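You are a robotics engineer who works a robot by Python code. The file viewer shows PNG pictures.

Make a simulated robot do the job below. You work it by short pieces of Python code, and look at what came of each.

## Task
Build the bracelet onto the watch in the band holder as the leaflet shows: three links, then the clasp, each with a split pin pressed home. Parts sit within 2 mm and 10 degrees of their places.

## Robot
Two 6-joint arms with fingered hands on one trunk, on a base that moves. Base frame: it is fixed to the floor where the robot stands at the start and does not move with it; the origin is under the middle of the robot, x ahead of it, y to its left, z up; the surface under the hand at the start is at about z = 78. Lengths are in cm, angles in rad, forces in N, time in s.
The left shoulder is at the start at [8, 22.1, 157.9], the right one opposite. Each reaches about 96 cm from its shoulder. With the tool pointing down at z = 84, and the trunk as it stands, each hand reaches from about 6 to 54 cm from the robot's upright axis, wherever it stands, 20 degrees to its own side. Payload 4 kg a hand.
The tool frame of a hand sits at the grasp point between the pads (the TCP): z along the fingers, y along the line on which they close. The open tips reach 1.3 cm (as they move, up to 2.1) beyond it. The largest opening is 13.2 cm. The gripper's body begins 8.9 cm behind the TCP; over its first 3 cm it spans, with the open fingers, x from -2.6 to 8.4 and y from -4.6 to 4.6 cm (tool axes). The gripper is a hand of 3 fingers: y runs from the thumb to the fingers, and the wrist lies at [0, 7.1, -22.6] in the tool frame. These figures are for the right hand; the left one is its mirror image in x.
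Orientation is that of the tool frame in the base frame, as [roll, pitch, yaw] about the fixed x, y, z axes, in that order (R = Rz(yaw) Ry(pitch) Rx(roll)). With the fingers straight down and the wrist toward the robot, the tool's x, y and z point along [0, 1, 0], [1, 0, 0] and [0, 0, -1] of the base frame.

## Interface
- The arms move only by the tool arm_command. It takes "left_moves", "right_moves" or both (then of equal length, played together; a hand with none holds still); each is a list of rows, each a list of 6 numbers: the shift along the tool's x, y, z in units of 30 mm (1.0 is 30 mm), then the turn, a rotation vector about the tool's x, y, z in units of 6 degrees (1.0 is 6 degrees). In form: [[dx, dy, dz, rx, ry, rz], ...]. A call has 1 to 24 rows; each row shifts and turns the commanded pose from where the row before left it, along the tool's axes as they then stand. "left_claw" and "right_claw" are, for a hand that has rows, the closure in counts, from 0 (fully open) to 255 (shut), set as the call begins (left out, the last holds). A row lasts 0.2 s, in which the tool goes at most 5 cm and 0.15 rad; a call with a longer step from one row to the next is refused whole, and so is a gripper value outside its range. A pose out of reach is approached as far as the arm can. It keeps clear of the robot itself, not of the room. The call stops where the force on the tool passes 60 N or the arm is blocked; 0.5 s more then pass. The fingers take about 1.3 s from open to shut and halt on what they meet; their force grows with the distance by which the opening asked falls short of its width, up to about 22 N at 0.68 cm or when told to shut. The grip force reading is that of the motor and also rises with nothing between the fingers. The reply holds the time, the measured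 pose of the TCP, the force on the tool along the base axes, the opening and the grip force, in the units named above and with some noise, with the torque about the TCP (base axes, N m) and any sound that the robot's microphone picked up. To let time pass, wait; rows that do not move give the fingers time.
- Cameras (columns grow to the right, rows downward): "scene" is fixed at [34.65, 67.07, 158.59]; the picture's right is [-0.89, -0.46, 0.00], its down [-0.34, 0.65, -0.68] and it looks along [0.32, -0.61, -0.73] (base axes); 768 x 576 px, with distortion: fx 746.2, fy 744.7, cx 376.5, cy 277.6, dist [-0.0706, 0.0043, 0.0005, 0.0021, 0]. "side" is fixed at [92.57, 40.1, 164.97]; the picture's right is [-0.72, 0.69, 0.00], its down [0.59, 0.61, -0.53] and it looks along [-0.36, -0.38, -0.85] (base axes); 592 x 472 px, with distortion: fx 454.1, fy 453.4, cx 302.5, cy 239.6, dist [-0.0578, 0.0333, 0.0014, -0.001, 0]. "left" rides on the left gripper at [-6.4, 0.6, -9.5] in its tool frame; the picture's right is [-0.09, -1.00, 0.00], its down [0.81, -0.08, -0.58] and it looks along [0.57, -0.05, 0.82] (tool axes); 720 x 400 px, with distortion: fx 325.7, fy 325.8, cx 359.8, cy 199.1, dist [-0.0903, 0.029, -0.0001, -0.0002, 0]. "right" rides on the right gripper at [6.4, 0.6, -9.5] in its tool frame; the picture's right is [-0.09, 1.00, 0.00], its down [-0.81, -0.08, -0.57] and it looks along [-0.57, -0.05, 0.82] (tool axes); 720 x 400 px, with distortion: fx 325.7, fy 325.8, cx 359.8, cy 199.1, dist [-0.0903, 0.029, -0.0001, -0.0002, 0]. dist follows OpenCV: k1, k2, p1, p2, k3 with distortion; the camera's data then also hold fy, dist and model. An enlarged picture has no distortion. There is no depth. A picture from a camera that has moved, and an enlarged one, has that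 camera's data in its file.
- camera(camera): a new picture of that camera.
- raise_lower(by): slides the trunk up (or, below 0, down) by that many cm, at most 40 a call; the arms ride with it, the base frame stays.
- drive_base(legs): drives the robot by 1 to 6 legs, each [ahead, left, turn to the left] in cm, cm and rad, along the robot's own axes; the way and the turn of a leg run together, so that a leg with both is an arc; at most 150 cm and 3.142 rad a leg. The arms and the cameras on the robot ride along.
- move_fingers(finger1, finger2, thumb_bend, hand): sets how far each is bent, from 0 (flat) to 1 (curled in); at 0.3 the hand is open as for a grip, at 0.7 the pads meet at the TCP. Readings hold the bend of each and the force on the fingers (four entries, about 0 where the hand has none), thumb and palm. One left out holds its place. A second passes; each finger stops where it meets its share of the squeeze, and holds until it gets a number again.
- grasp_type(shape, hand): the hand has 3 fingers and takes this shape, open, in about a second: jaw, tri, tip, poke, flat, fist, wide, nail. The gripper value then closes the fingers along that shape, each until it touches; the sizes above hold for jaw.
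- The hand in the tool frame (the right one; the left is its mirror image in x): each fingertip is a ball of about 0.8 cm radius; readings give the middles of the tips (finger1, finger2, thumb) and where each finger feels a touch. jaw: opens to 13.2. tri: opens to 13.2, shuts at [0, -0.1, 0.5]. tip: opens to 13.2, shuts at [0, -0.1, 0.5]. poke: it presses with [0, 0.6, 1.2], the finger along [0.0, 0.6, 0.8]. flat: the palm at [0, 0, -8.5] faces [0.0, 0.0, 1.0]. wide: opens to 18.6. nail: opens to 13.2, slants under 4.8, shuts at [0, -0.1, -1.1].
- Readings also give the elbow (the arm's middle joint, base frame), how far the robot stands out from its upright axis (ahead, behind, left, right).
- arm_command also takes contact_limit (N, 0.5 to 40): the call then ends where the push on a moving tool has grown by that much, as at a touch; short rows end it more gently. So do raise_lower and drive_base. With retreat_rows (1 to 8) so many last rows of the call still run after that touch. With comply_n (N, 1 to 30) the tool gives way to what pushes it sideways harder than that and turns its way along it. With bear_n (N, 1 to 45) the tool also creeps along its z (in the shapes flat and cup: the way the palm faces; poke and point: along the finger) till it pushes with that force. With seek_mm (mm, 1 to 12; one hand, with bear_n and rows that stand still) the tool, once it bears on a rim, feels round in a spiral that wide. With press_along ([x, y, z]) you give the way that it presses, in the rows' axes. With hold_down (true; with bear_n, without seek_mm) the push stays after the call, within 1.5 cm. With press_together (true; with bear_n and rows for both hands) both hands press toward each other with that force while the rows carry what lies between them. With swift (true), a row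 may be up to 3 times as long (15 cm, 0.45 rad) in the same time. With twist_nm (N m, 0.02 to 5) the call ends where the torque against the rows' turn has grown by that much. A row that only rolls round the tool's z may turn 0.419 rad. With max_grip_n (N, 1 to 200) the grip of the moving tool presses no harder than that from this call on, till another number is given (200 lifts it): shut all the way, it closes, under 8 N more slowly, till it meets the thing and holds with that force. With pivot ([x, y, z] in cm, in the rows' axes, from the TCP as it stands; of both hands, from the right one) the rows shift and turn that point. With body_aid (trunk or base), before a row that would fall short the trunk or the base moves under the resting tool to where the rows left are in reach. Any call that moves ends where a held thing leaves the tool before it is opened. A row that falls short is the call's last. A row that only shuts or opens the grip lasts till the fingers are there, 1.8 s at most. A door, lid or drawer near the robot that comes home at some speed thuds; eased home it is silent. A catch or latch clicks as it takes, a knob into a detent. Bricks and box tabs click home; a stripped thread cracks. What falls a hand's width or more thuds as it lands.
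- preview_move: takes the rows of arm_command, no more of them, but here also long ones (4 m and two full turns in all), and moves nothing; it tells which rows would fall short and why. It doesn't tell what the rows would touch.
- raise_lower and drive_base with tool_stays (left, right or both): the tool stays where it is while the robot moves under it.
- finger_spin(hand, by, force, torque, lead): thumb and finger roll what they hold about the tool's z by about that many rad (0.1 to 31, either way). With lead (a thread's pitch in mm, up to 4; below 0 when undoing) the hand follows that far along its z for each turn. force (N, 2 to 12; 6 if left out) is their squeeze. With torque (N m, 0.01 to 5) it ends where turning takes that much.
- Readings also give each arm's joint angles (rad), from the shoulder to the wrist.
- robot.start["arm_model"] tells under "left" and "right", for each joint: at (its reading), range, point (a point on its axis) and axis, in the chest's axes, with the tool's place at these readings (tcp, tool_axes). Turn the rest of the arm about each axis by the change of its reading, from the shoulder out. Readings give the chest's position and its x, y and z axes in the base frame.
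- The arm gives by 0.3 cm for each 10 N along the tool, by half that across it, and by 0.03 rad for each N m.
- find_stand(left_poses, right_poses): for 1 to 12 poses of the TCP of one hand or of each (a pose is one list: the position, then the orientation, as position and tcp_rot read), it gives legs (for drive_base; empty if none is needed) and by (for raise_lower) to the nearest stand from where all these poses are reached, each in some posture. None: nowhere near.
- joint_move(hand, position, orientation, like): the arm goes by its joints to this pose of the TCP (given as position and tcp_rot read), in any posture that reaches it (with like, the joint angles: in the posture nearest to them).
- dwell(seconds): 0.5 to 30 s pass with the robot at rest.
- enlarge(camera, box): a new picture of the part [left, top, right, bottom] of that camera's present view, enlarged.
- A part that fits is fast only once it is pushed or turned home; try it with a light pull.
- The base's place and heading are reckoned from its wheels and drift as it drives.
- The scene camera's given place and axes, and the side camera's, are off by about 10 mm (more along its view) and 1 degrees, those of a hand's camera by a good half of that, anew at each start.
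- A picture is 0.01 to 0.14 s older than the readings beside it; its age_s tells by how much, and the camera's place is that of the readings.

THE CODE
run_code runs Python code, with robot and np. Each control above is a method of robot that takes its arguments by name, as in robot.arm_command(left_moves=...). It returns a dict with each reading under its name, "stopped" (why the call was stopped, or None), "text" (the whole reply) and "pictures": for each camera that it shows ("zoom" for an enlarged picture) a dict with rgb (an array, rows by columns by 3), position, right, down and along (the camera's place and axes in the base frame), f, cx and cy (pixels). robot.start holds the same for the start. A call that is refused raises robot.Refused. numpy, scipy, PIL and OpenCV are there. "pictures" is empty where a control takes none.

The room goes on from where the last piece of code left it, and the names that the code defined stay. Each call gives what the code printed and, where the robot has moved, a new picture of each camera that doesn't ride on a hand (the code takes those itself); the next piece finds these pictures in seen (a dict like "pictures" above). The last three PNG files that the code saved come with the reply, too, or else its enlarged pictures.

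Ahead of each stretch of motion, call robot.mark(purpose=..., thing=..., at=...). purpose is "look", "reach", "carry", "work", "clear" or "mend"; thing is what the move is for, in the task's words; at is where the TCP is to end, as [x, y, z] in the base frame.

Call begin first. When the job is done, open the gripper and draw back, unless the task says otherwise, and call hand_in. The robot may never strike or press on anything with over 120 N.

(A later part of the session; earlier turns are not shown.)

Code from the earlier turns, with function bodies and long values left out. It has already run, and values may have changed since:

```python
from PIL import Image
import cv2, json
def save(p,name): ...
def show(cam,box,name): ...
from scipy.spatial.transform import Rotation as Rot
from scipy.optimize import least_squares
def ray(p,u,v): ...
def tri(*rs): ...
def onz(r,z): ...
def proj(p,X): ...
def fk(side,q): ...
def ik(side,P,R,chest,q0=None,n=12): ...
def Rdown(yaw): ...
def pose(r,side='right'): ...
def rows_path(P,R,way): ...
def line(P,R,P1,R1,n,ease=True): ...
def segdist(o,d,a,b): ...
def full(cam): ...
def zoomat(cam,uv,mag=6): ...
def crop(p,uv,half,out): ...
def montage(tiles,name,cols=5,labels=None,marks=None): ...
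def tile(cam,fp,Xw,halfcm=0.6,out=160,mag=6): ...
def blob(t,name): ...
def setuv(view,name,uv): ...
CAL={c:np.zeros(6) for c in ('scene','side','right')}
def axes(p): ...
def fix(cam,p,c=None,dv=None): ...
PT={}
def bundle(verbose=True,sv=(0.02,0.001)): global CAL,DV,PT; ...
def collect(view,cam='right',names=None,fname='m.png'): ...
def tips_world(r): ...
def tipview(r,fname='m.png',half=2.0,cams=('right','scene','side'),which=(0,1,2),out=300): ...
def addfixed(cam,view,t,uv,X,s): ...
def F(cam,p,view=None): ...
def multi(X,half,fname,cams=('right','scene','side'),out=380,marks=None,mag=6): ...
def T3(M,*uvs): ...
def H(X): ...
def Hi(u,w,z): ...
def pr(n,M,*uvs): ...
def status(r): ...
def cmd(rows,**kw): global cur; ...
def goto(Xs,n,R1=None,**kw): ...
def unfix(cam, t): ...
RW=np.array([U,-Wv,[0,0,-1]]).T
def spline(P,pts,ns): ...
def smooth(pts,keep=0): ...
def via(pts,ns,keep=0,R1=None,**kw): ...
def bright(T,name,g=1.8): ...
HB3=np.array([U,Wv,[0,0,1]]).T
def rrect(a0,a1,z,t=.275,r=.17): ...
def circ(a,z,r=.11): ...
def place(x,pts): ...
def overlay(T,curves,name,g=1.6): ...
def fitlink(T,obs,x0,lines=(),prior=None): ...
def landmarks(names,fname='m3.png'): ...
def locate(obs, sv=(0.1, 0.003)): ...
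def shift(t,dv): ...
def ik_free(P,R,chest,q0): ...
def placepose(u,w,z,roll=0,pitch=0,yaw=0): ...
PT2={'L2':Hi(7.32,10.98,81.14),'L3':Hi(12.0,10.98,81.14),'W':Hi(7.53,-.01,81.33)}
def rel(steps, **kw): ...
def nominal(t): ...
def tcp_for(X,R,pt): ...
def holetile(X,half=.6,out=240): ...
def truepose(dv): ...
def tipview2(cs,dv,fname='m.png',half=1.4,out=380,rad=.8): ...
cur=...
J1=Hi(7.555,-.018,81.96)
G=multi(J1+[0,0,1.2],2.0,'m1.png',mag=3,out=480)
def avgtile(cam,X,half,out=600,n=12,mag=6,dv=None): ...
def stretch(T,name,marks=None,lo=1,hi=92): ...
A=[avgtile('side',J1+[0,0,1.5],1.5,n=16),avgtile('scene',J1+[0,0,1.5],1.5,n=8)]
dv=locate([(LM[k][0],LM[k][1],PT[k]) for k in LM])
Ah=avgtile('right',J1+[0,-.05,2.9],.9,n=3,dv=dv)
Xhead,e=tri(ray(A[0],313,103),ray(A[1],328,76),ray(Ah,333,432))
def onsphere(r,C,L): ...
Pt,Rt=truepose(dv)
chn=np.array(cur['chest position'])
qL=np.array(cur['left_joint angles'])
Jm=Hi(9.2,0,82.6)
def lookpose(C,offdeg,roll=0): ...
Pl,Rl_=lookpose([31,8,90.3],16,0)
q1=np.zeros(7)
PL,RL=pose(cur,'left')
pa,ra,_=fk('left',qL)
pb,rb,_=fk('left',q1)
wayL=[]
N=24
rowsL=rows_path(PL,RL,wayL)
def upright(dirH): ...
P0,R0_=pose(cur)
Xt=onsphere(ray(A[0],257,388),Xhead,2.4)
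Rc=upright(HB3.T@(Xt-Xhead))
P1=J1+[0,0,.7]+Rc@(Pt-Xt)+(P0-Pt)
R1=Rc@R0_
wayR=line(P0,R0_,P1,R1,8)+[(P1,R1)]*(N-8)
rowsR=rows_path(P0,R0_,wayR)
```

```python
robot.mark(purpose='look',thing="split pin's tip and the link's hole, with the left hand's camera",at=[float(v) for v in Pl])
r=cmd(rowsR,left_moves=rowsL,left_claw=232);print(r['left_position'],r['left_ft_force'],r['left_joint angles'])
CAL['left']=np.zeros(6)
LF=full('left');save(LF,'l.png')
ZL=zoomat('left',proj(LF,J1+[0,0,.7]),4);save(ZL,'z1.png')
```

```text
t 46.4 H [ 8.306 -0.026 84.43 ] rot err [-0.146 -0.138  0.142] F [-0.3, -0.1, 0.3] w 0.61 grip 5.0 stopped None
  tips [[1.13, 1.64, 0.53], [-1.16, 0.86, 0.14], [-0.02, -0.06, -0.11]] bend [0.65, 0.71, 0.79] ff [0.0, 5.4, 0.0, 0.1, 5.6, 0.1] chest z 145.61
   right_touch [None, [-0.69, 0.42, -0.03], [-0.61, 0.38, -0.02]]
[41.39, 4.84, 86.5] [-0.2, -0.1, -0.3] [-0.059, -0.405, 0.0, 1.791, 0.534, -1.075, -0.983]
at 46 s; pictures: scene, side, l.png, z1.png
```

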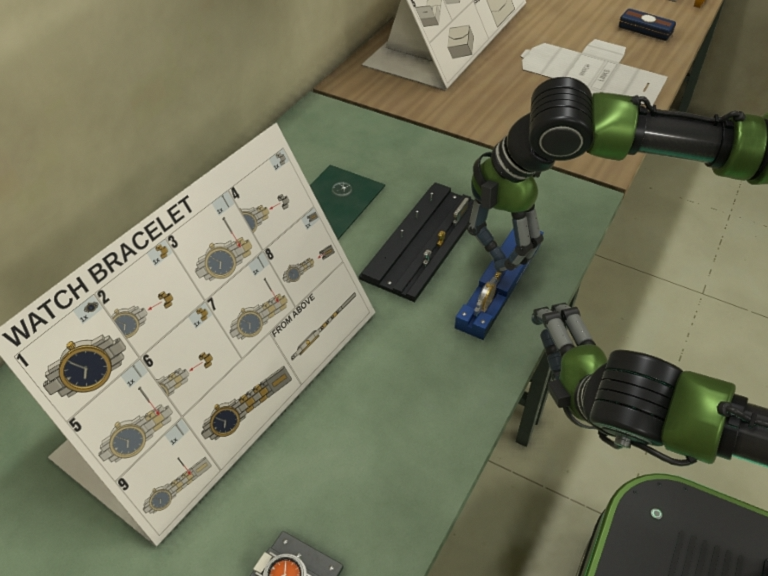

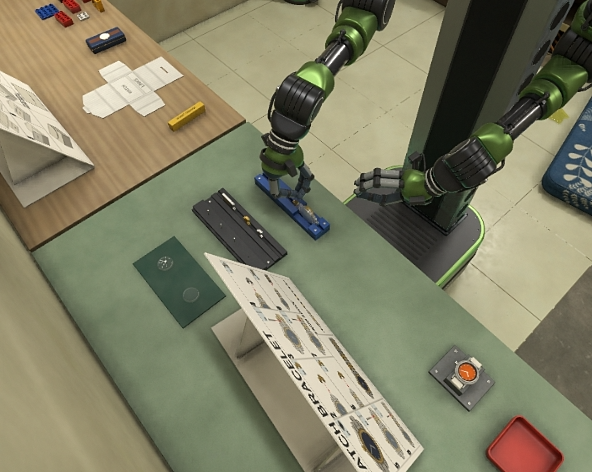

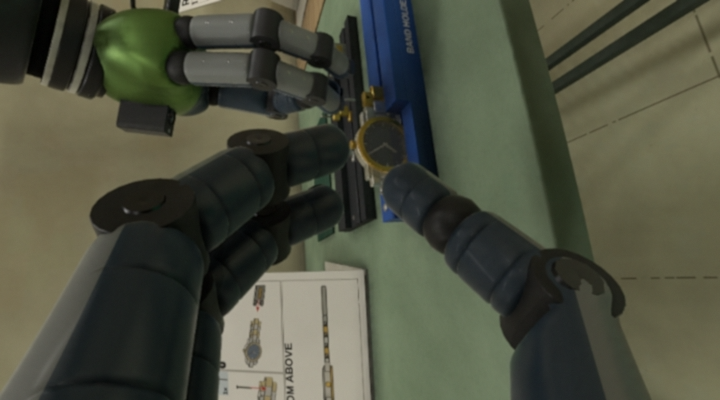

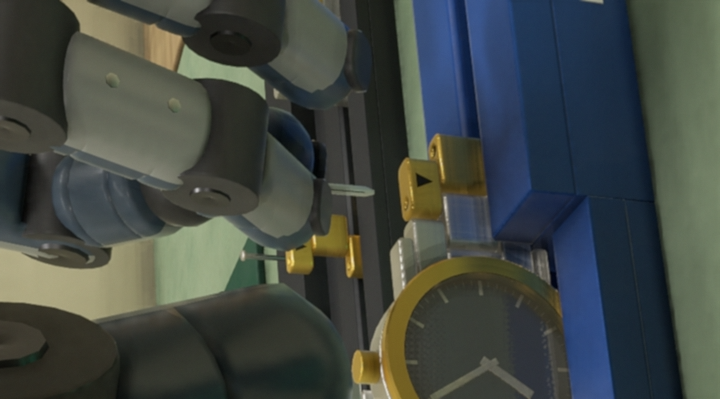

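```python
def vtile(cam,X,half,out=600,n=1,mag=6,dv=None):
    X=np.array(X,float);fp=fix(cam,full(cam))
    if dv is not None: fp=shift(fp,dv)
    uv=proj(fp,X);rng=np.random.default_rng(2);acc=0
    for i in range(n):
        z=fix(cam,zoomat(cam,uv+(rng.uniform(-3,3,2) if i else 0),mag))
        if dv is not None: z=shift(z,dv)
        a=X-z['position'];D=np.linalg.norm(a);a/=D;rt=np.cross(a,[0,0,1.]);rt/=np.linalg.norm(rt);dn=np.cross(a,rt)
        f=D*out/2/half;Kv=np.array([[f,0,out/2],[0,f,out/2],[0,0,1]]);Kz=np.array([[z['f'],0,z['cx']],[0,z['f'],z['cy']],[0,0,1]])
        Hm=Kv@np.array([rt,dn,a])@axes(z)@np.linalg.inv(Kz)
        acc=acc+cv2.warpPerspective(np.asarray(z['rgb']).astype(np.uint8),Hm,(out,out),flags=cv2.INTER_CUBIC).astype(float)
    return dict(rgb=np.clip(acc/n,0,255).astype(np.uint8),flt=acc/n,position=z['position'],right=rt,down=dn,along=a,f=f,cx=out/2,cy=out/2)
def view(T,name,marks=None,g=1.4):
    montage(bright(T,'',g),name,len(T),None,None if marks is None else [[proj(t,m) for m in marks] for t in T])
VL=vtile('left',J1+[0,0,.4],1.5,n=2);VS=vtile('side',J1+[0,0,1.2],1.6,n=6);VC=vtile('scene',J1+[0,0,1.2],1.6,n=2)
view([VL],'m1.png',[J1,Hi(8.755,-.01,81.33)]);stretch([VS,VC],'m2.png',[J1])
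VL2=[vtile('left',X,1.2,out=360) for X in (PT['p3'],PT2['L3'],Hi(6.8,-2.15,80.45))];view(VL2,'m3.png',[PT['p3'],PT2['L3'],Hi(6.8,-2.15,80.45)])
```

```text
at 46 s; pictures: m1.png, m2.png, m3.png
```

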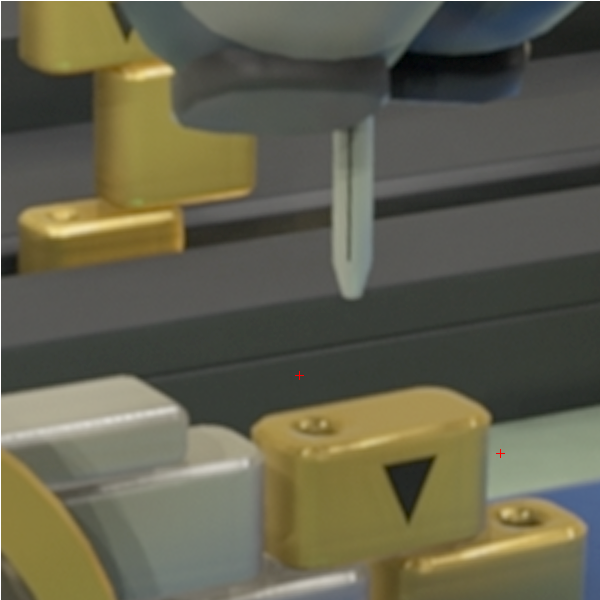

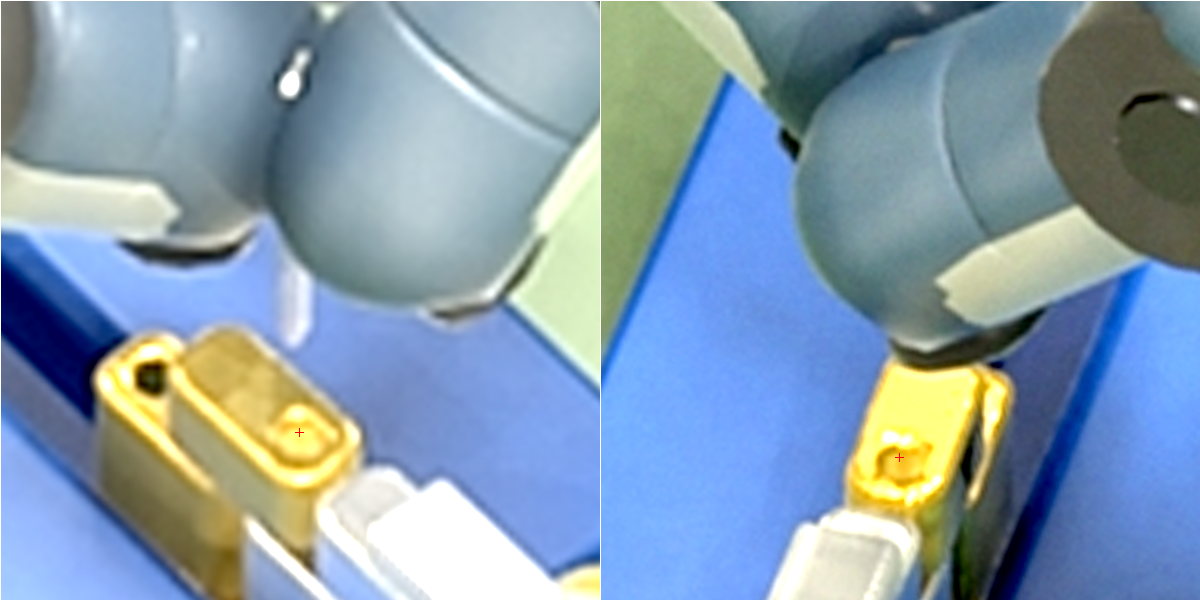

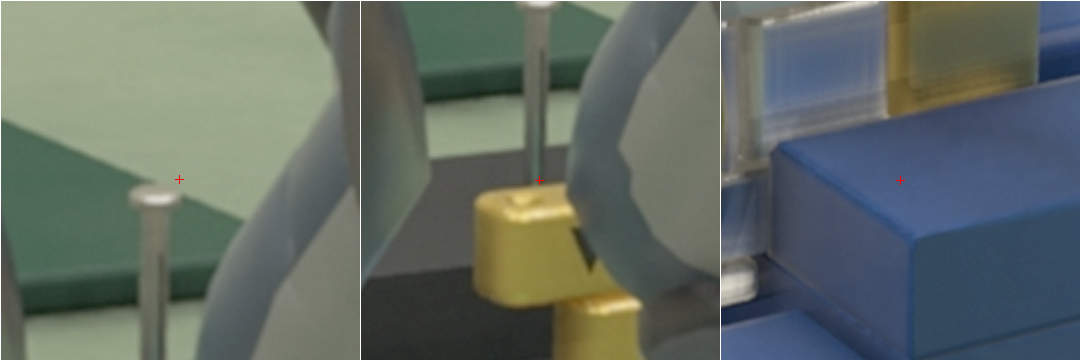

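```python
Lobs=[(VL,(316,426),J1,.012),(VL,(520,515),Hi(8.755,-.01,81.33),.025),(VL2[0],(155,196),PT['p3'],.02),(VL2[1],(163,198),PT2['L3'],.02),(VL2[2],(194,238),Hi(6.8,-2.1,80.45),.06)]
def f(dv):
    r=[]
    for t,uv,X,s in Lobs:
        q=shift(t,dv);r+=list((proj(q,X)-uv)/q['f']*((X-q['position'])@q['along'])/s)
    return np.r_[r,dv/np.repeat([.5,.01],3)]
s=least_squares(f,np.zeros(6));dvL=s.x;print(dvL,np.round(s.fun,1))
# store as the left camera's mount correction
Mn=axes(LF);CAL['left']=np.r_[Mn.T@dvL[:3],Mn.T@dvL[3:]]
VLs=shift(VL,dvL)
def anchor(t,uv,X):
    q=dict(t);d=np.array(uv)-proj(t,X);q['cx']=t['cx']+d[0];q['cy']=t['cy']+d[1];return q
VLa=anchor(VLs,(316,426),J1);VSa=anchor(VS,(300,434),J1)
Xt,e=tri(ray(VLa,353,298),ray(VSa,295,345));print('tip-hole',HB3.T@(Xt-J1),e)
Xhd,e=tri(ray(VSa,293,75),ray(VC,303,45));print('head-hole',HB3.T@(Xhd-J1),e)
print('shaft dir in left',[HB3.T@(tri(ray(VLa,*q),(Xt,np.array([0,0,1.])))[0]-J1) for q in ((353,130),)],tri(ray(VLa,353,130),(Xt,np.array([0,0,1.])))[1])
```

```text
[ 1.085 -0.211 -0.046 -0.007  0.006 -0.011] [-0.2  0.6  0.1 -1.5 -0.1 -0.6  0.4  1.1 -0.2 -0.8  2.2 -0.4 -0.1 -0.7  0.6 -1.1]
tip-hole [ 0.136 -0.071  0.637] [np.float64(0.021163328280942282), np.float64(0.02116332828094252)]
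head-hole [ 0.064 -0.012  3.078] [np.float64(0.024891298770076394), np.float64(0.02489129877007672)]
shaft dir in left [array([ 0.139, -0.073,  1.489])] [np.float64(0.003251050641916132), np.float64(0.003251050641895414)]
at 46 s; pictures: none, as the robot has not moved
```

```python
robot.mark(purpose='carry',thing='first split pin, into its hole',at=[float(v) for v in pose(cur)[0]+HB3@np.array([-.136,.07,-1.6])])
r=rel([(-.07,.035,-.15),(-.066,.035,-.15),(0,0,-.15)])
def look(J,n=4,hz=.3):
    global VL,VS
    VL=vtile('left',J+[0,0,hz],.9,out=540,n=1);VS=vtile('side',J+[0,0,hz+.2],.9,out=540,n=n)
    a=dict(VS);l,h=np.percentile(VS['flt'],1),np.percentile(VS['flt'],99.5);a['rgb']=(255*np.clip((VS['flt']-l)/(h-l),0,1)).astype(np.uint8)
    montage([bright([VL],'',1.3)[0],a],'m1.png',2,None,[[proj(VL,J)],[proj(VS,J)]]);print('predicted hole',proj(VL,J),proj(VS,J))
look(J1)
```

```text
t 47.3 H [ 8.027 -0.048 83.99 ] rot err [-0.146 -0.138  0.142] F [-0.6, -0.4, -1.0] w 0.61 grip 5.4 stopped None
  tips [[1.13, 1.64, 0.53], [-1.16, 0.86, 0.14], [-0.02, -0.06, -0.11]] bend [0.65, 0.71, 0.79] ff [0.1, 5.4, 0.1, 0.0, 5.5, 0.0] chest z 145.61
   right_touch [None, [-0.62, 0.49, 0.05], [-0.59, 0.33, -0.17]]
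predicted hole [270.    354.807] [270.    358.545]
at 47 s; pictures: scene, side, m1.png
```

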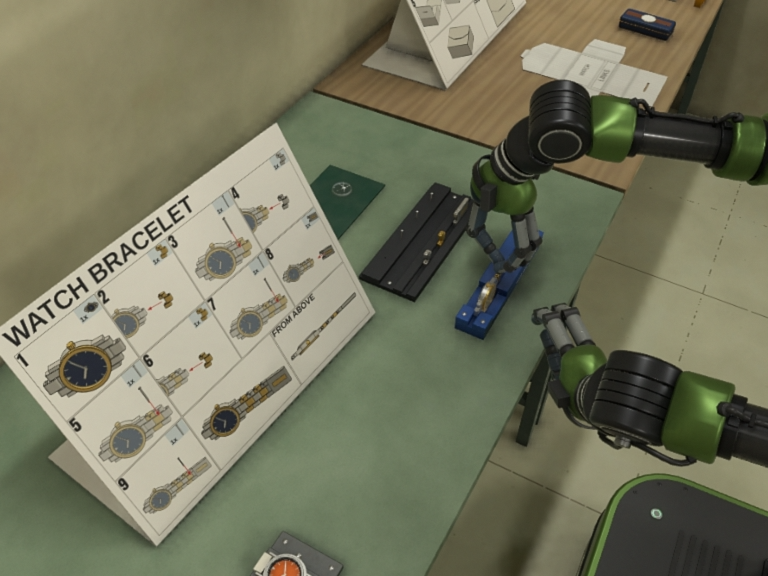

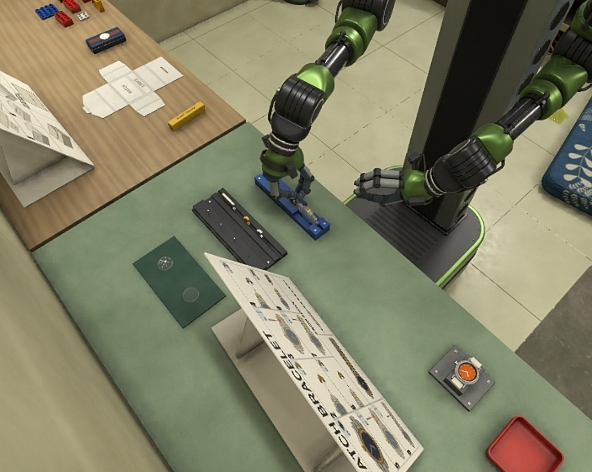

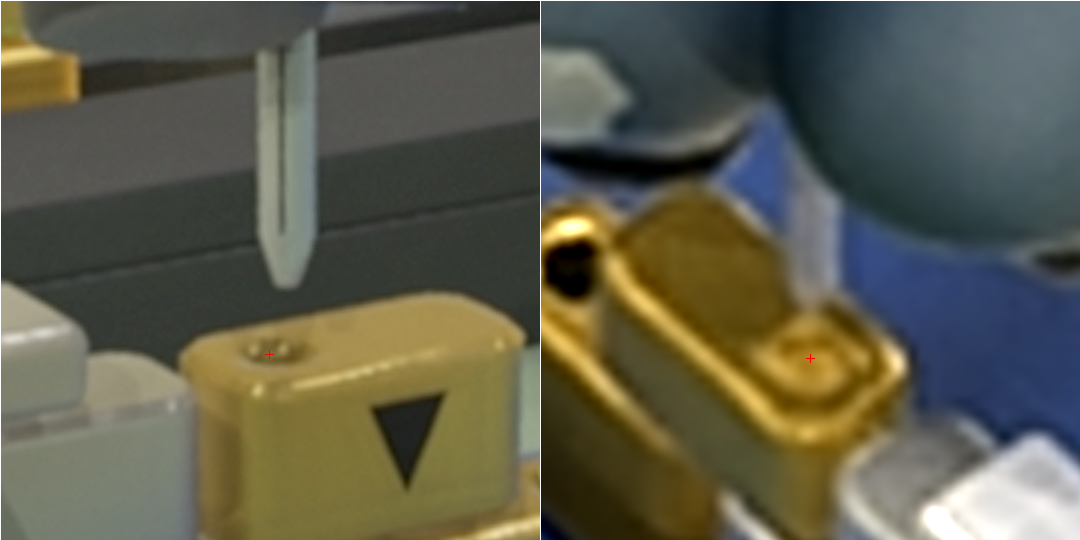

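```python
def tipoff(J,hl,tl,hs,ts):
    X,e=tri(ray(anchor(VL,hl,J),*tl),ray(anchor(VS,hs,J),*ts));d=HB3.T@(X-J);print('tip-hole',d,np.round(e,3));return d
d=tipoff(J1,(274,351),(287,290),(270,360),(272,315))
r=rel([(-d[0]*.8,-d[1]*.8,-.08),(0,0,-.12),(0,0,-.15),(0,0,-.2),(0,0,-.2),(0,0,-.2),(0,0,-.2),(0,0,-.15),(0,0,0),(0,0,0)],contact_limit=3.5)
VL=vtile('left',J1+[0,0,.3],1.8,out=540);VS=vtile('side',J1+[0,0,.8],1.8,out=540,n=2);VC=vtile('scene',J1+[0,0,.8],1.8,out=540);view([VL,VS,VC],'m1.png',[J1])
```

```text
tip-hole [ 0.027 -0.028  0.215] [0.008 0.008]
t 49.5 H [ 8.238  0.161 83.12 ] rot err [-0.146 -0.14   0.143] F [-0.8, 0.2, 0.6] w 0.55 grip 5.0 stopped stopped in row 9 (right hand): the force on the tool changed by as much as was asked; the commanded pose now lies on the row's line, as far along as the tool got
  tips [[1.13, 1.64, 0.53], [-1.16, 0.86, 0.14], [0.01, 0.03, 0.08]] bend [0.65, 0.71, 0.76] ff [0.0, 6.0, 0.0, 0.0, 5.1, 0.1] chest z 145.6
   right_touch [None, [-0.76, 0.57, 0.2], [-0.62, 0.39, 0.12]]
at 50 s; pictures: scene, side, m1.png
```

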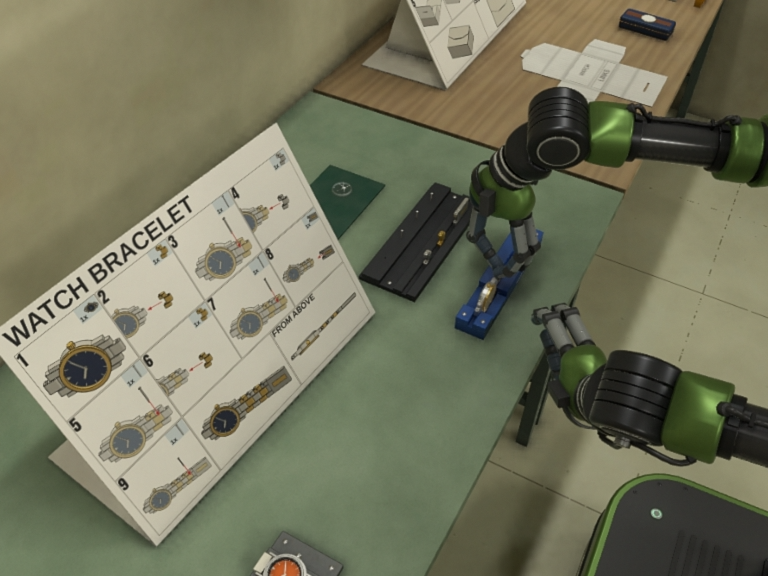

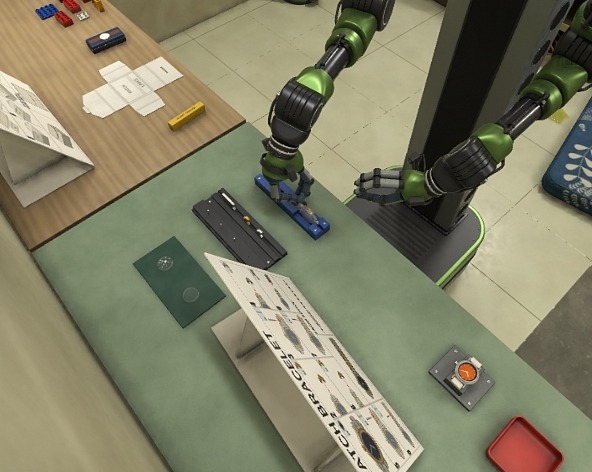

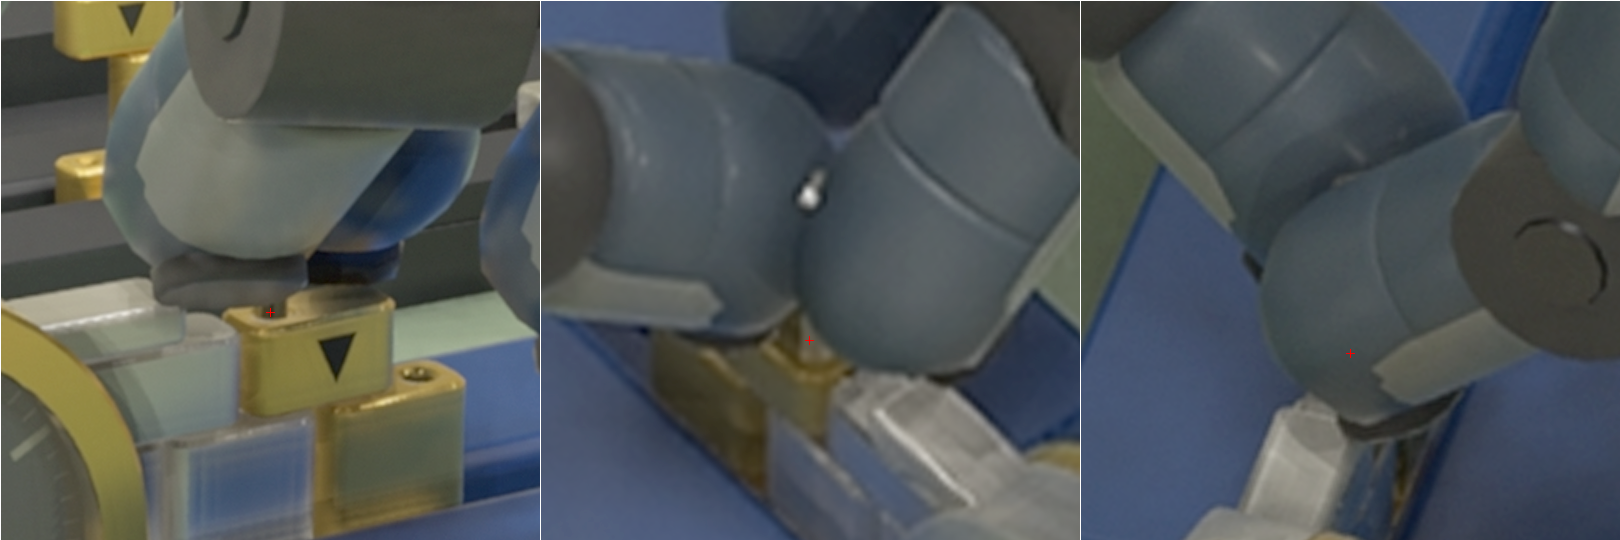

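```python
robot.mark(purpose='clear',thing='first split pin, standing in its hole',at=[float(v) for v in pose(cur)[0]+[0,0,3.5]])
r=cmd([[0]*6],right_claw=220)
VL=vtile('left',J1+[0,0,.3],1.8,out=540);VS=vtile('side',J1+[0,0,.8],1.8,out=540,n=2);VC=vtile('scene',J1+[0,0,.8],1.8,out=540);view([VL,VS,VC],'m1.png',[J1,Hi(8.755,-.01,81.33)])
VR=vtile('right',J1+[0,0,.8],1.8,out=540,mag=4);view([VR],'m2.png',[J1,Hi(8.755,-.01,81.33)])
for lean in (0,15,25,37):
    Rk=RW@Rot.from_rotvec([np.radians(lean),0,0]).as_matrix()
    q=ik_free(J1-Rk@np.array([0,.6,1.2]),Rk,np.array(cur['chest position']),cur['right_joint angles']);qq=np.zeros(7);qq[[0,1,3,4,5,6]]=q
    print(lean,'finger dir',HB3.T@Rk@np.array([0,.6,.8]),q,'wrist',fk('right',qq)[2][5]+cur['chest position'])
```

```text
t 51.1 H [ 8.254  0.012 83.06 ] rot err [-0.146 -0.138  0.142] F [-0.8, 0.0, 0.3] w 1.9 grip 0.0 stopped None
  tips [[1.25, 1.71, 0.49], [-1.24, 1.57, 0.35], [0.02, -1.57, 0.32]] bend [0.65, 0.66, 0.65] ff [0.1, 0.1, 0.1, 0.0, 0.1, 0.0] chest z 145.61
   left_mean force [0.15, 0.08, 0.23]
   right_mean force [0.28, 0.08, 0.36]
0 finger dir [ 0.  -0.6 -0.8] [-0.434  0.085  1.508 -0.36  -0.987 -2.558] wrist [ 45.221  -4.673 105.73 ]
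15 finger dir [-0.    -0.373 -0.928] [-0.51  -0.047  1.585 -0.66  -0.776 -2.294] wrist [ 39.295  -4.413 103.244]
25 finger dir [ 0.    -0.206 -0.979] [-0.565 -0.114  1.581 -0.981 -0.673 -1.99 ] wrist [ 35.791  -4.258 100.765]
37 finger dir [-0.     0.002 -1.   ] [-0.633 -0.162  1.515 -1.474 -0.659 -1.512] wrist [32.232 -4.101 97.044]
at 51 s; pictures: scene, side, m1.png, m2.png
```

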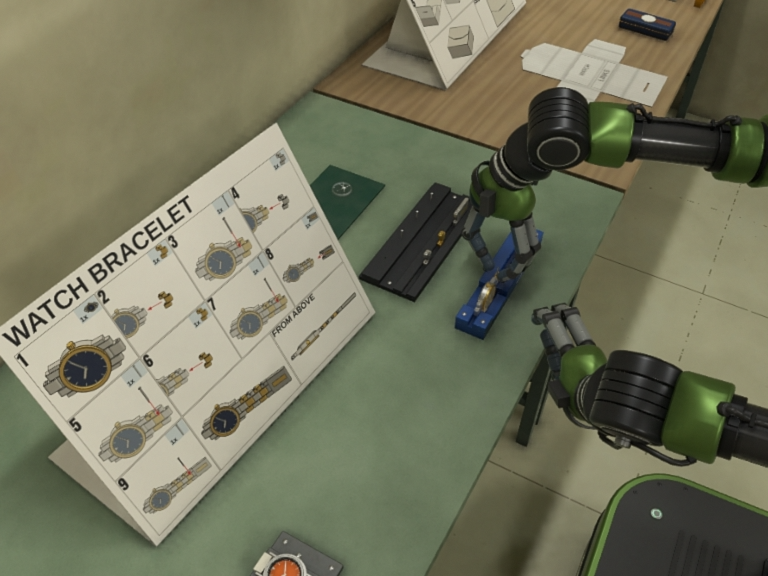

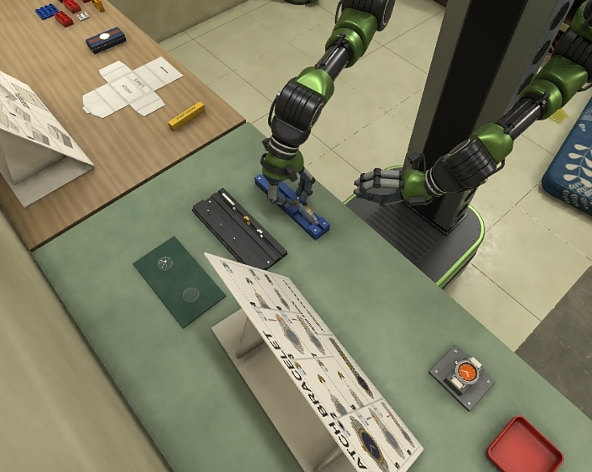

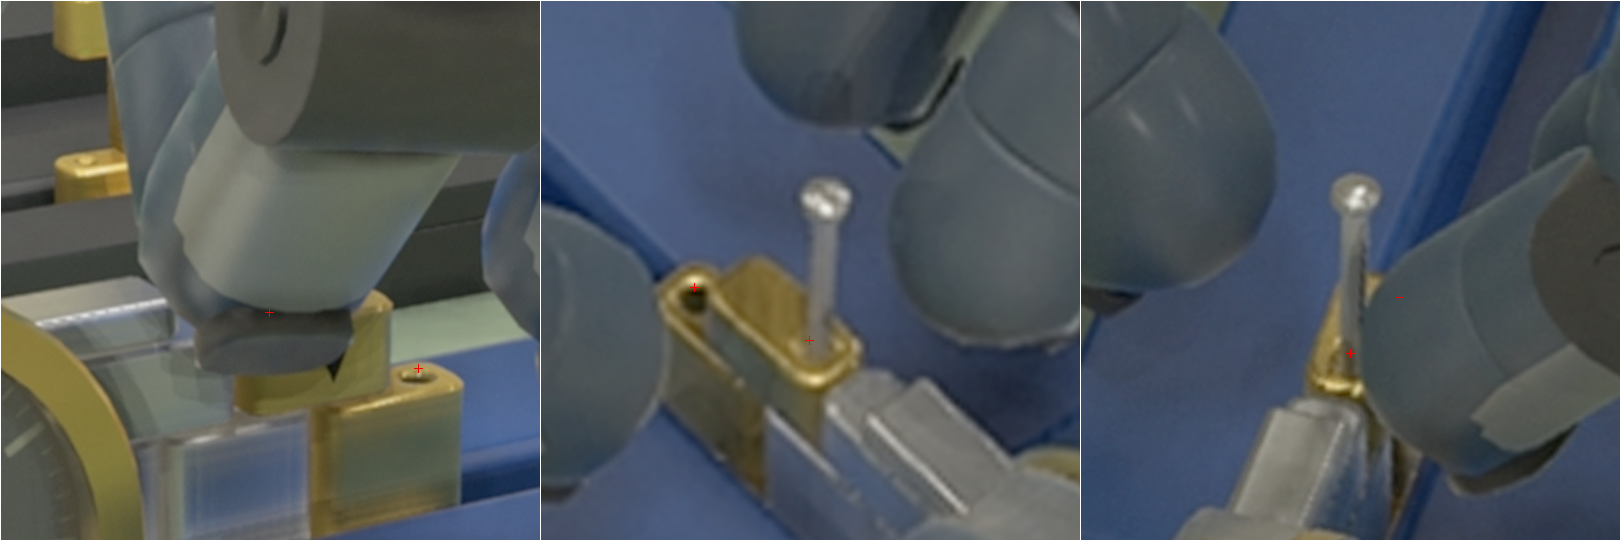

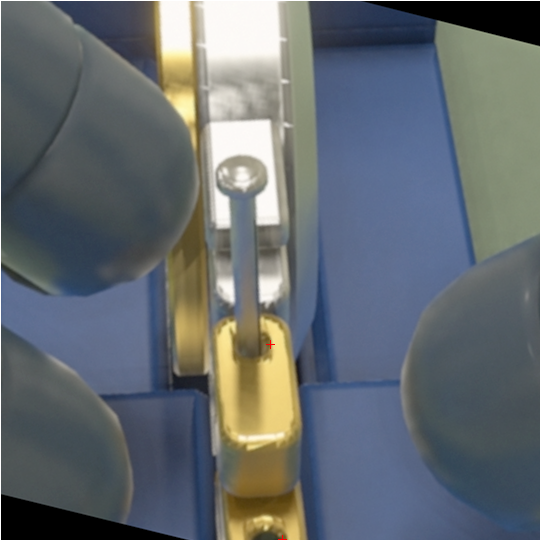

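```python
Xhd,e=tri(ray(VS,286,200),ray(VC,276,192));print('head',H(Xhd),e)
RK=RW@Rot.from_rotvec([0,0,np.radians(5)]).as_matrix()@Rot.from_rotvec([np.radians(20),0,0]).as_matrix()
POKE=np.array([.13,.6,1.25])
Xk=tcp_for(Xhd+[0,0,1.5],RK,POKE);hk=H(Xk);print(hk)
robot.mark(purpose='reach',thing="first split pin's head",at=[float(v) for v in tcp_for(Xhd,RK,POKE)])
h=H(pose(cur)[0])
r=via([Hi(h[0],h[1],85.2),Hi(*hk)],[3,5],keep=2,R1=RK)
cur=robot.grasp_type(shape='poke',hand='right');status(cur)
Xm=Xhd+[0,0,.9]
VL=vtile('left',Xm,2.4,out=540,mag=4);VS=vtile('side',Xm,2.4,out=540);VC=vtile('scene',Xm,2.4,out=540);view([VL,VS,VC],'m1.png',[Xhd])
save(full('right'),'r.png')
```

```text
head [ 7.467 -0.081 83.589] [np.float64(0.00793865025246774), np.float64(0.007938650252455114)]
[ 7.35   0.066 86.469]
t 53.2 H [ 7.265  0.209 86.56 ] rot err [0.353 0.012 0.084] F [0.5, -0.1, 0.2] w 1.82 grip 0.1 stopped None
  tips [[1.25, 1.71, 0.49], [-1.18, 1.68, 0.48], [-0.01, -1.79, 0.4]] bend [0.65, 0.65, 0.64] ff [0.0, 0.0, 0.0, 0.0, 0.0, 0.0] chest z 145.69
t 54.8 H [ 7.284  0.23  86.54 ] rot err [0.35  0.012 0.084] F [0.8, -0.4, 0.7] w 0.02 grip 0.0 stopped None
  tips [[1.22, 1.26, -2.02], [-1.23, 1.15, -2.09], [0.07, 2.59, -1.2]] bend [0.75, 0.75, 0.72] ff [0.0, 0.1, 0.0, 0.0, 0.0, 0.0] chest z 145.69
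at 55 s; pictures: scene, side, m1.png, r.png
```

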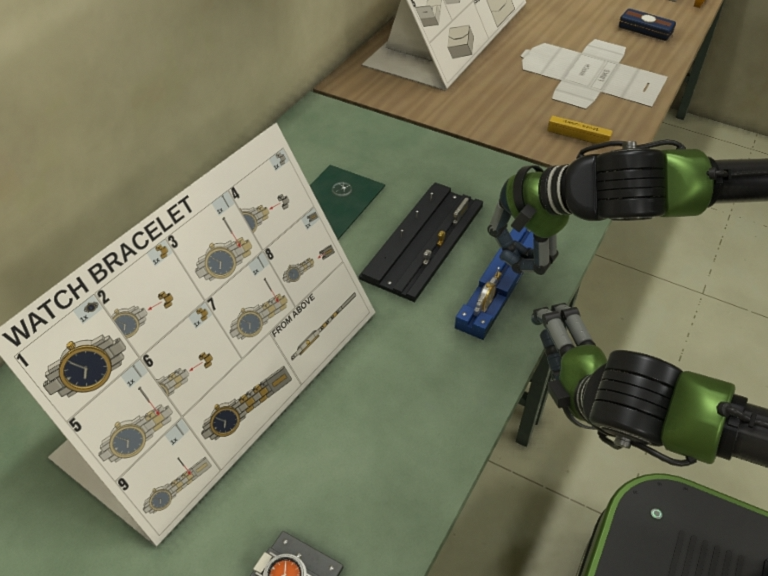

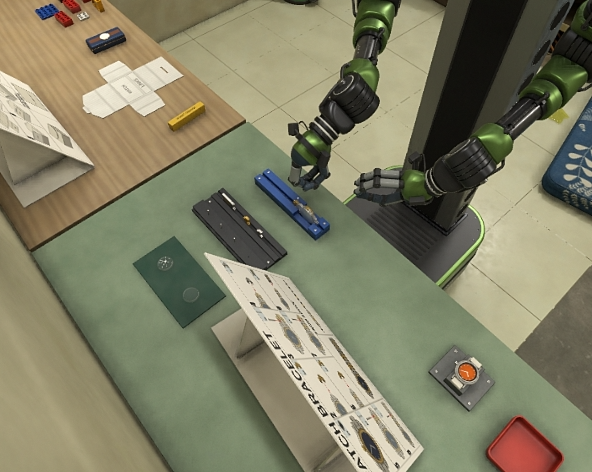

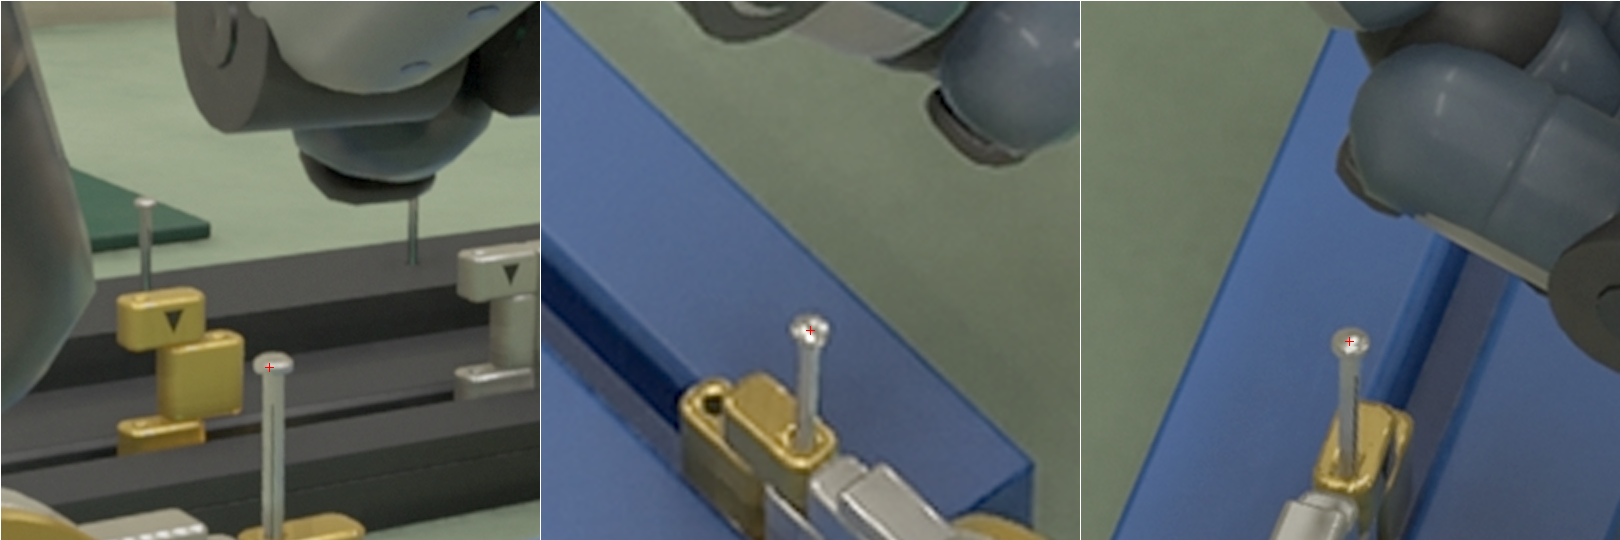

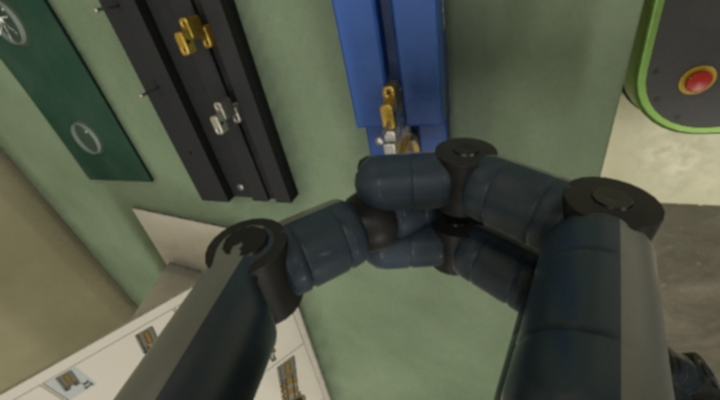

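```python
print(cur['text'])
Xc=pose(cur)[0]+[0,0,1.5]
V=[vtile('left',Xc,6,out=540,mag=2),vtile('side',Xc,6,out=540),vtile('scene',Xc,6,out=540)];view(V,'m1.png',tips_world(cur),g=1.6)
```

```text
clock: 54.8
left_position: [41.39, 4.84, 86.49]
left_tcp_rot: [1.858, 0.08, 0.69]
left_ft_force: [-0.8, 0.5, -0.3]
left_wrist_torque: [0.01, -0.03, 0.01]
left_width: 1.19
left_grip_force: 0.0
left_shape: jaw
left_bend: [0.67, 0.67, 0.67]
left_finger forces: [0.1, 0.0, 0.0, 0.0, 0.0, 0.0]
left_fingertips: [[-1.18, 1.47, 0.43], [1.15, 1.41, 0.37], [0.01, -1.53, 0.41]]
left_joint angles: [-0.059, -0.403, 0.0, 1.791, 0.534, -1.077, -0.981]
left_elbow: [-3.37, 22.67, 109.61]
right_position: [51.95, -4.69, 86.54]
right_tcp_rot: [-2.792, 0.003, -1.699]
right_ft_force: [0.8, -0.4, 0.7]
right_wrist_torque: [0.02, -0.01, 0.02]
right_width: 0.02
right_grip_force: 0.0
right_shape: poke
right_bend: [0.75, 0.75, 0.72]
right_finger forces: [0.0, 0.1, 0.0, 0.0, 0.0, 0.0]
right_fingertips: [[1.22, 1.26, -2.02], [-1.23, 1.15, -2.09], [0.07, 2.59, -1.2]]
right_joint angles: [-0.576, -0.075, 0.0, 1.677, -0.824, -0.869, -2.129]
right_elbow: [8.73, -21.71, 108.21]
trunk travel left (down, up): [-71.0, 13.0]
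robot x, y, heading: [-0.02, 0.41, -0.001]
stands out: [54.1, 29.0, 29.7, 32.0]
chest position: [0.19, 0.06, 145.69]
chest axes: [[1.0, 0.0, -0.0011], [0.0, 1.0, -0.0003], [0.0011, 0.0003, 1.0]]
at 55 s; pictures: m1.png
```

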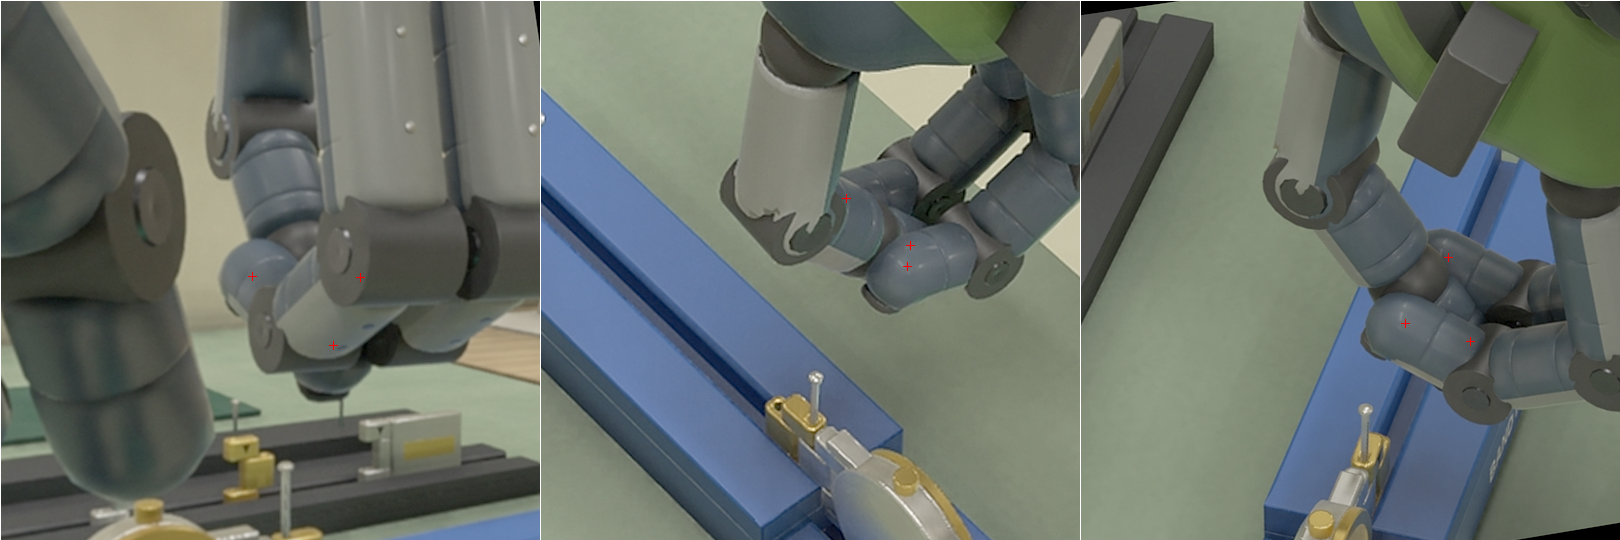

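```python
cur=robot.move_fingers(thumb_bend=.6,hand='right');status(cur)
tb=np.array(cur['right_fingertips'][2])+[.13,-.1,.08]
Xk=tcp_for(Xhd+[0,0,.85+.5],RK,tb);print(H(Xk),H(pose(cur)[0]))
if abs(tb[1]+2.6)<.8:
    r=goto(Xk,5,R1=RK)
    Xm=Xhd+[0,0,.7]
    V=[vtile('left',Xm,1.8,out=540,mag=5),vtile('side',Xm,1.8,out=540),vtile('scene',Xm,1.8,out=540)]
    P,R=pose(cur);view(V,'m1.png',[Xhd,P+R@tb])
```

```text
t 55.8 H [ 7.284  0.22  86.54 ] rot err [0.349 0.014 0.085] F [0.5, -0.1, -0.5] w 0.47 grip 0.0 stopped None
  tips [[1.2, 1.39, -2.36], [-1.2, 1.45, -2.44], [-0.04, 2.83, -1.81]] bend [0.75, 0.76, 0.82] ff [0.0, 0.0, 0.0, 0.0, 0.0, 0.1] chest z 145.69
   left_mean force [0.08, -0.01, -0.19]
   right_mean force [-0.22, -0.18, 0.13]
[ 7.653  3.072 84.247] [ 7.284  0.22  86.54 ]
at 56 s; pictures: scene, side
```

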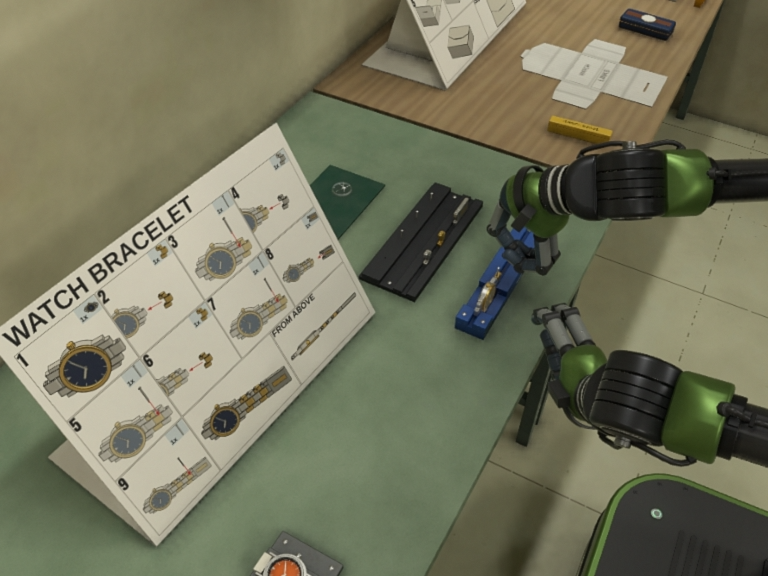

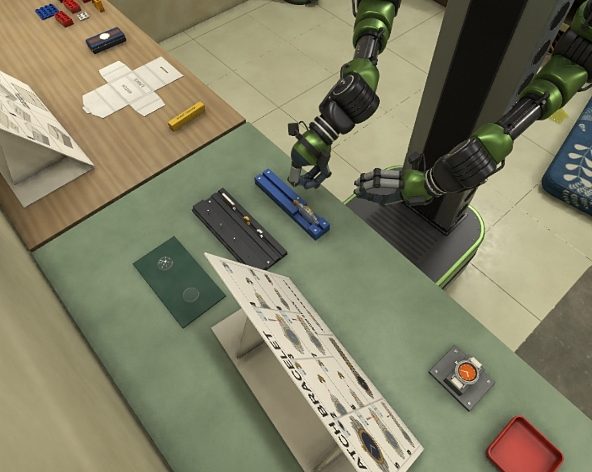

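```python
print(cur['text'][cur['text'].find('right_position'):])
Xc=pose(cur)[0]+[-1.5,0,1.5]
V=[vtile('left',Xc,4.5,out=540,mag=2),vtile('side',Xc,4.5,out=540),vtile('scene',Xc,4.5,out=540)];view(V,'m1.png',tips_world(cur),g=1.7)
z=robot.enlarge(camera='right',box=[200,110,640,350])['pictures']['zoom'];Image.fromarray((255*(z['rgb']/255)**.55).astype(np.uint8)).save('r.png')
```

```text
right_position: [51.94, -4.69, 86.54]
right_tcp_rot: [-2.792, 0.001, -1.7]
right_ft_force: [0.5, -0.1, -0.5]
right_mean force: [-0.22, -0.18, 0.13]
right_wrist_torque: [0.02, -0.01, -0.02]
right_width: 0.47
right_grip_force: 0.0
right_shape: fingers
right_bend: [0.75, 0.76, 0.82]
right_finger forces: [0.0, 0.0, 0.0, 0.0, 0.0, 0.1]
right_fingertips: [[1.2, 1.39, -2.36], [-1.2, 1.45, -2.44], [-0.04, 2.83, -1.81]]
right_joint angles: [-0.576, -0.075, 0.0, 1.677, -0.824, -0.869, -2.129]
right_elbow: [8.73, -21.71, 108.21]
trunk travel left (down, up): [-71.0, 13.0]
robot x, y, heading: [-0.02, 0.41, -0.001]
stands out: [54.2, 29.0, 29.7, 32.0]
chest position: [0.19, 0.06, 145.69]
chest axes: [[1.0, 0.0, -0.0011], [0.0, 1.0, -0.0003], [0.0011, 0.0003, 1.0]]
at 56 s; pictures: m1.png, r.png
```

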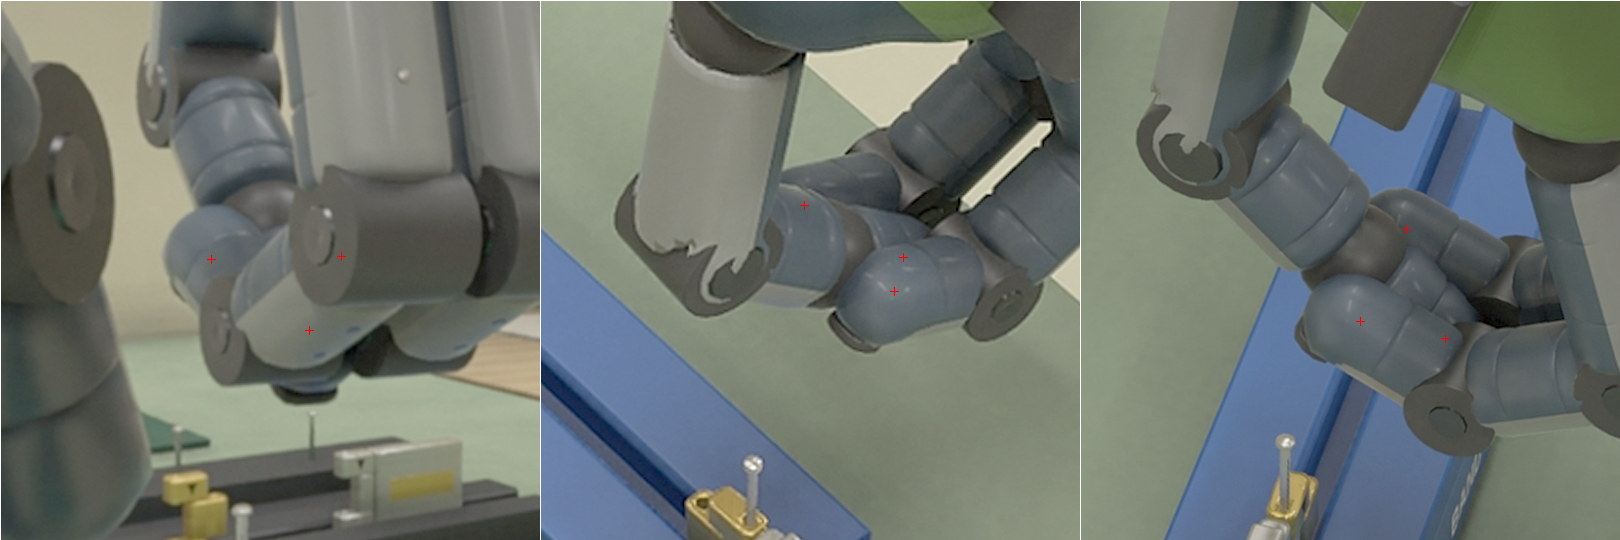

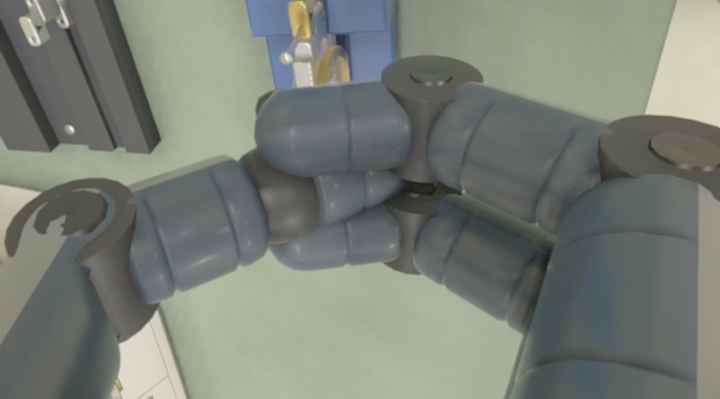

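```python
robot.mark(purpose='mend',thing='fingers interlaced in the one-finger shape',at=[float(v) for v in pose(cur)[0]])
cur=robot.grasp_type(shape='tip',hand='right');status(cur)
save(full('right'),'r.png')
```

```text
t 56.7 H [ 7.284  0.22  86.54 ] rot err [0.349 0.014 0.085] F [0.0, 0.1, -0.4] w 13.08 grip 0.0 stopped None
  tips [[1.18, 6.77, 0.57], [-1.15, 7.19, 0.63], [0.0, -7.1, 0.58]] bend [0.33, 0.31, 0.3] ff [0.0, 0.0, 0.0, 0.0, 0.0, 0.0] chest z 145.69
at 57 s; pictures: scene, side, r.png
```

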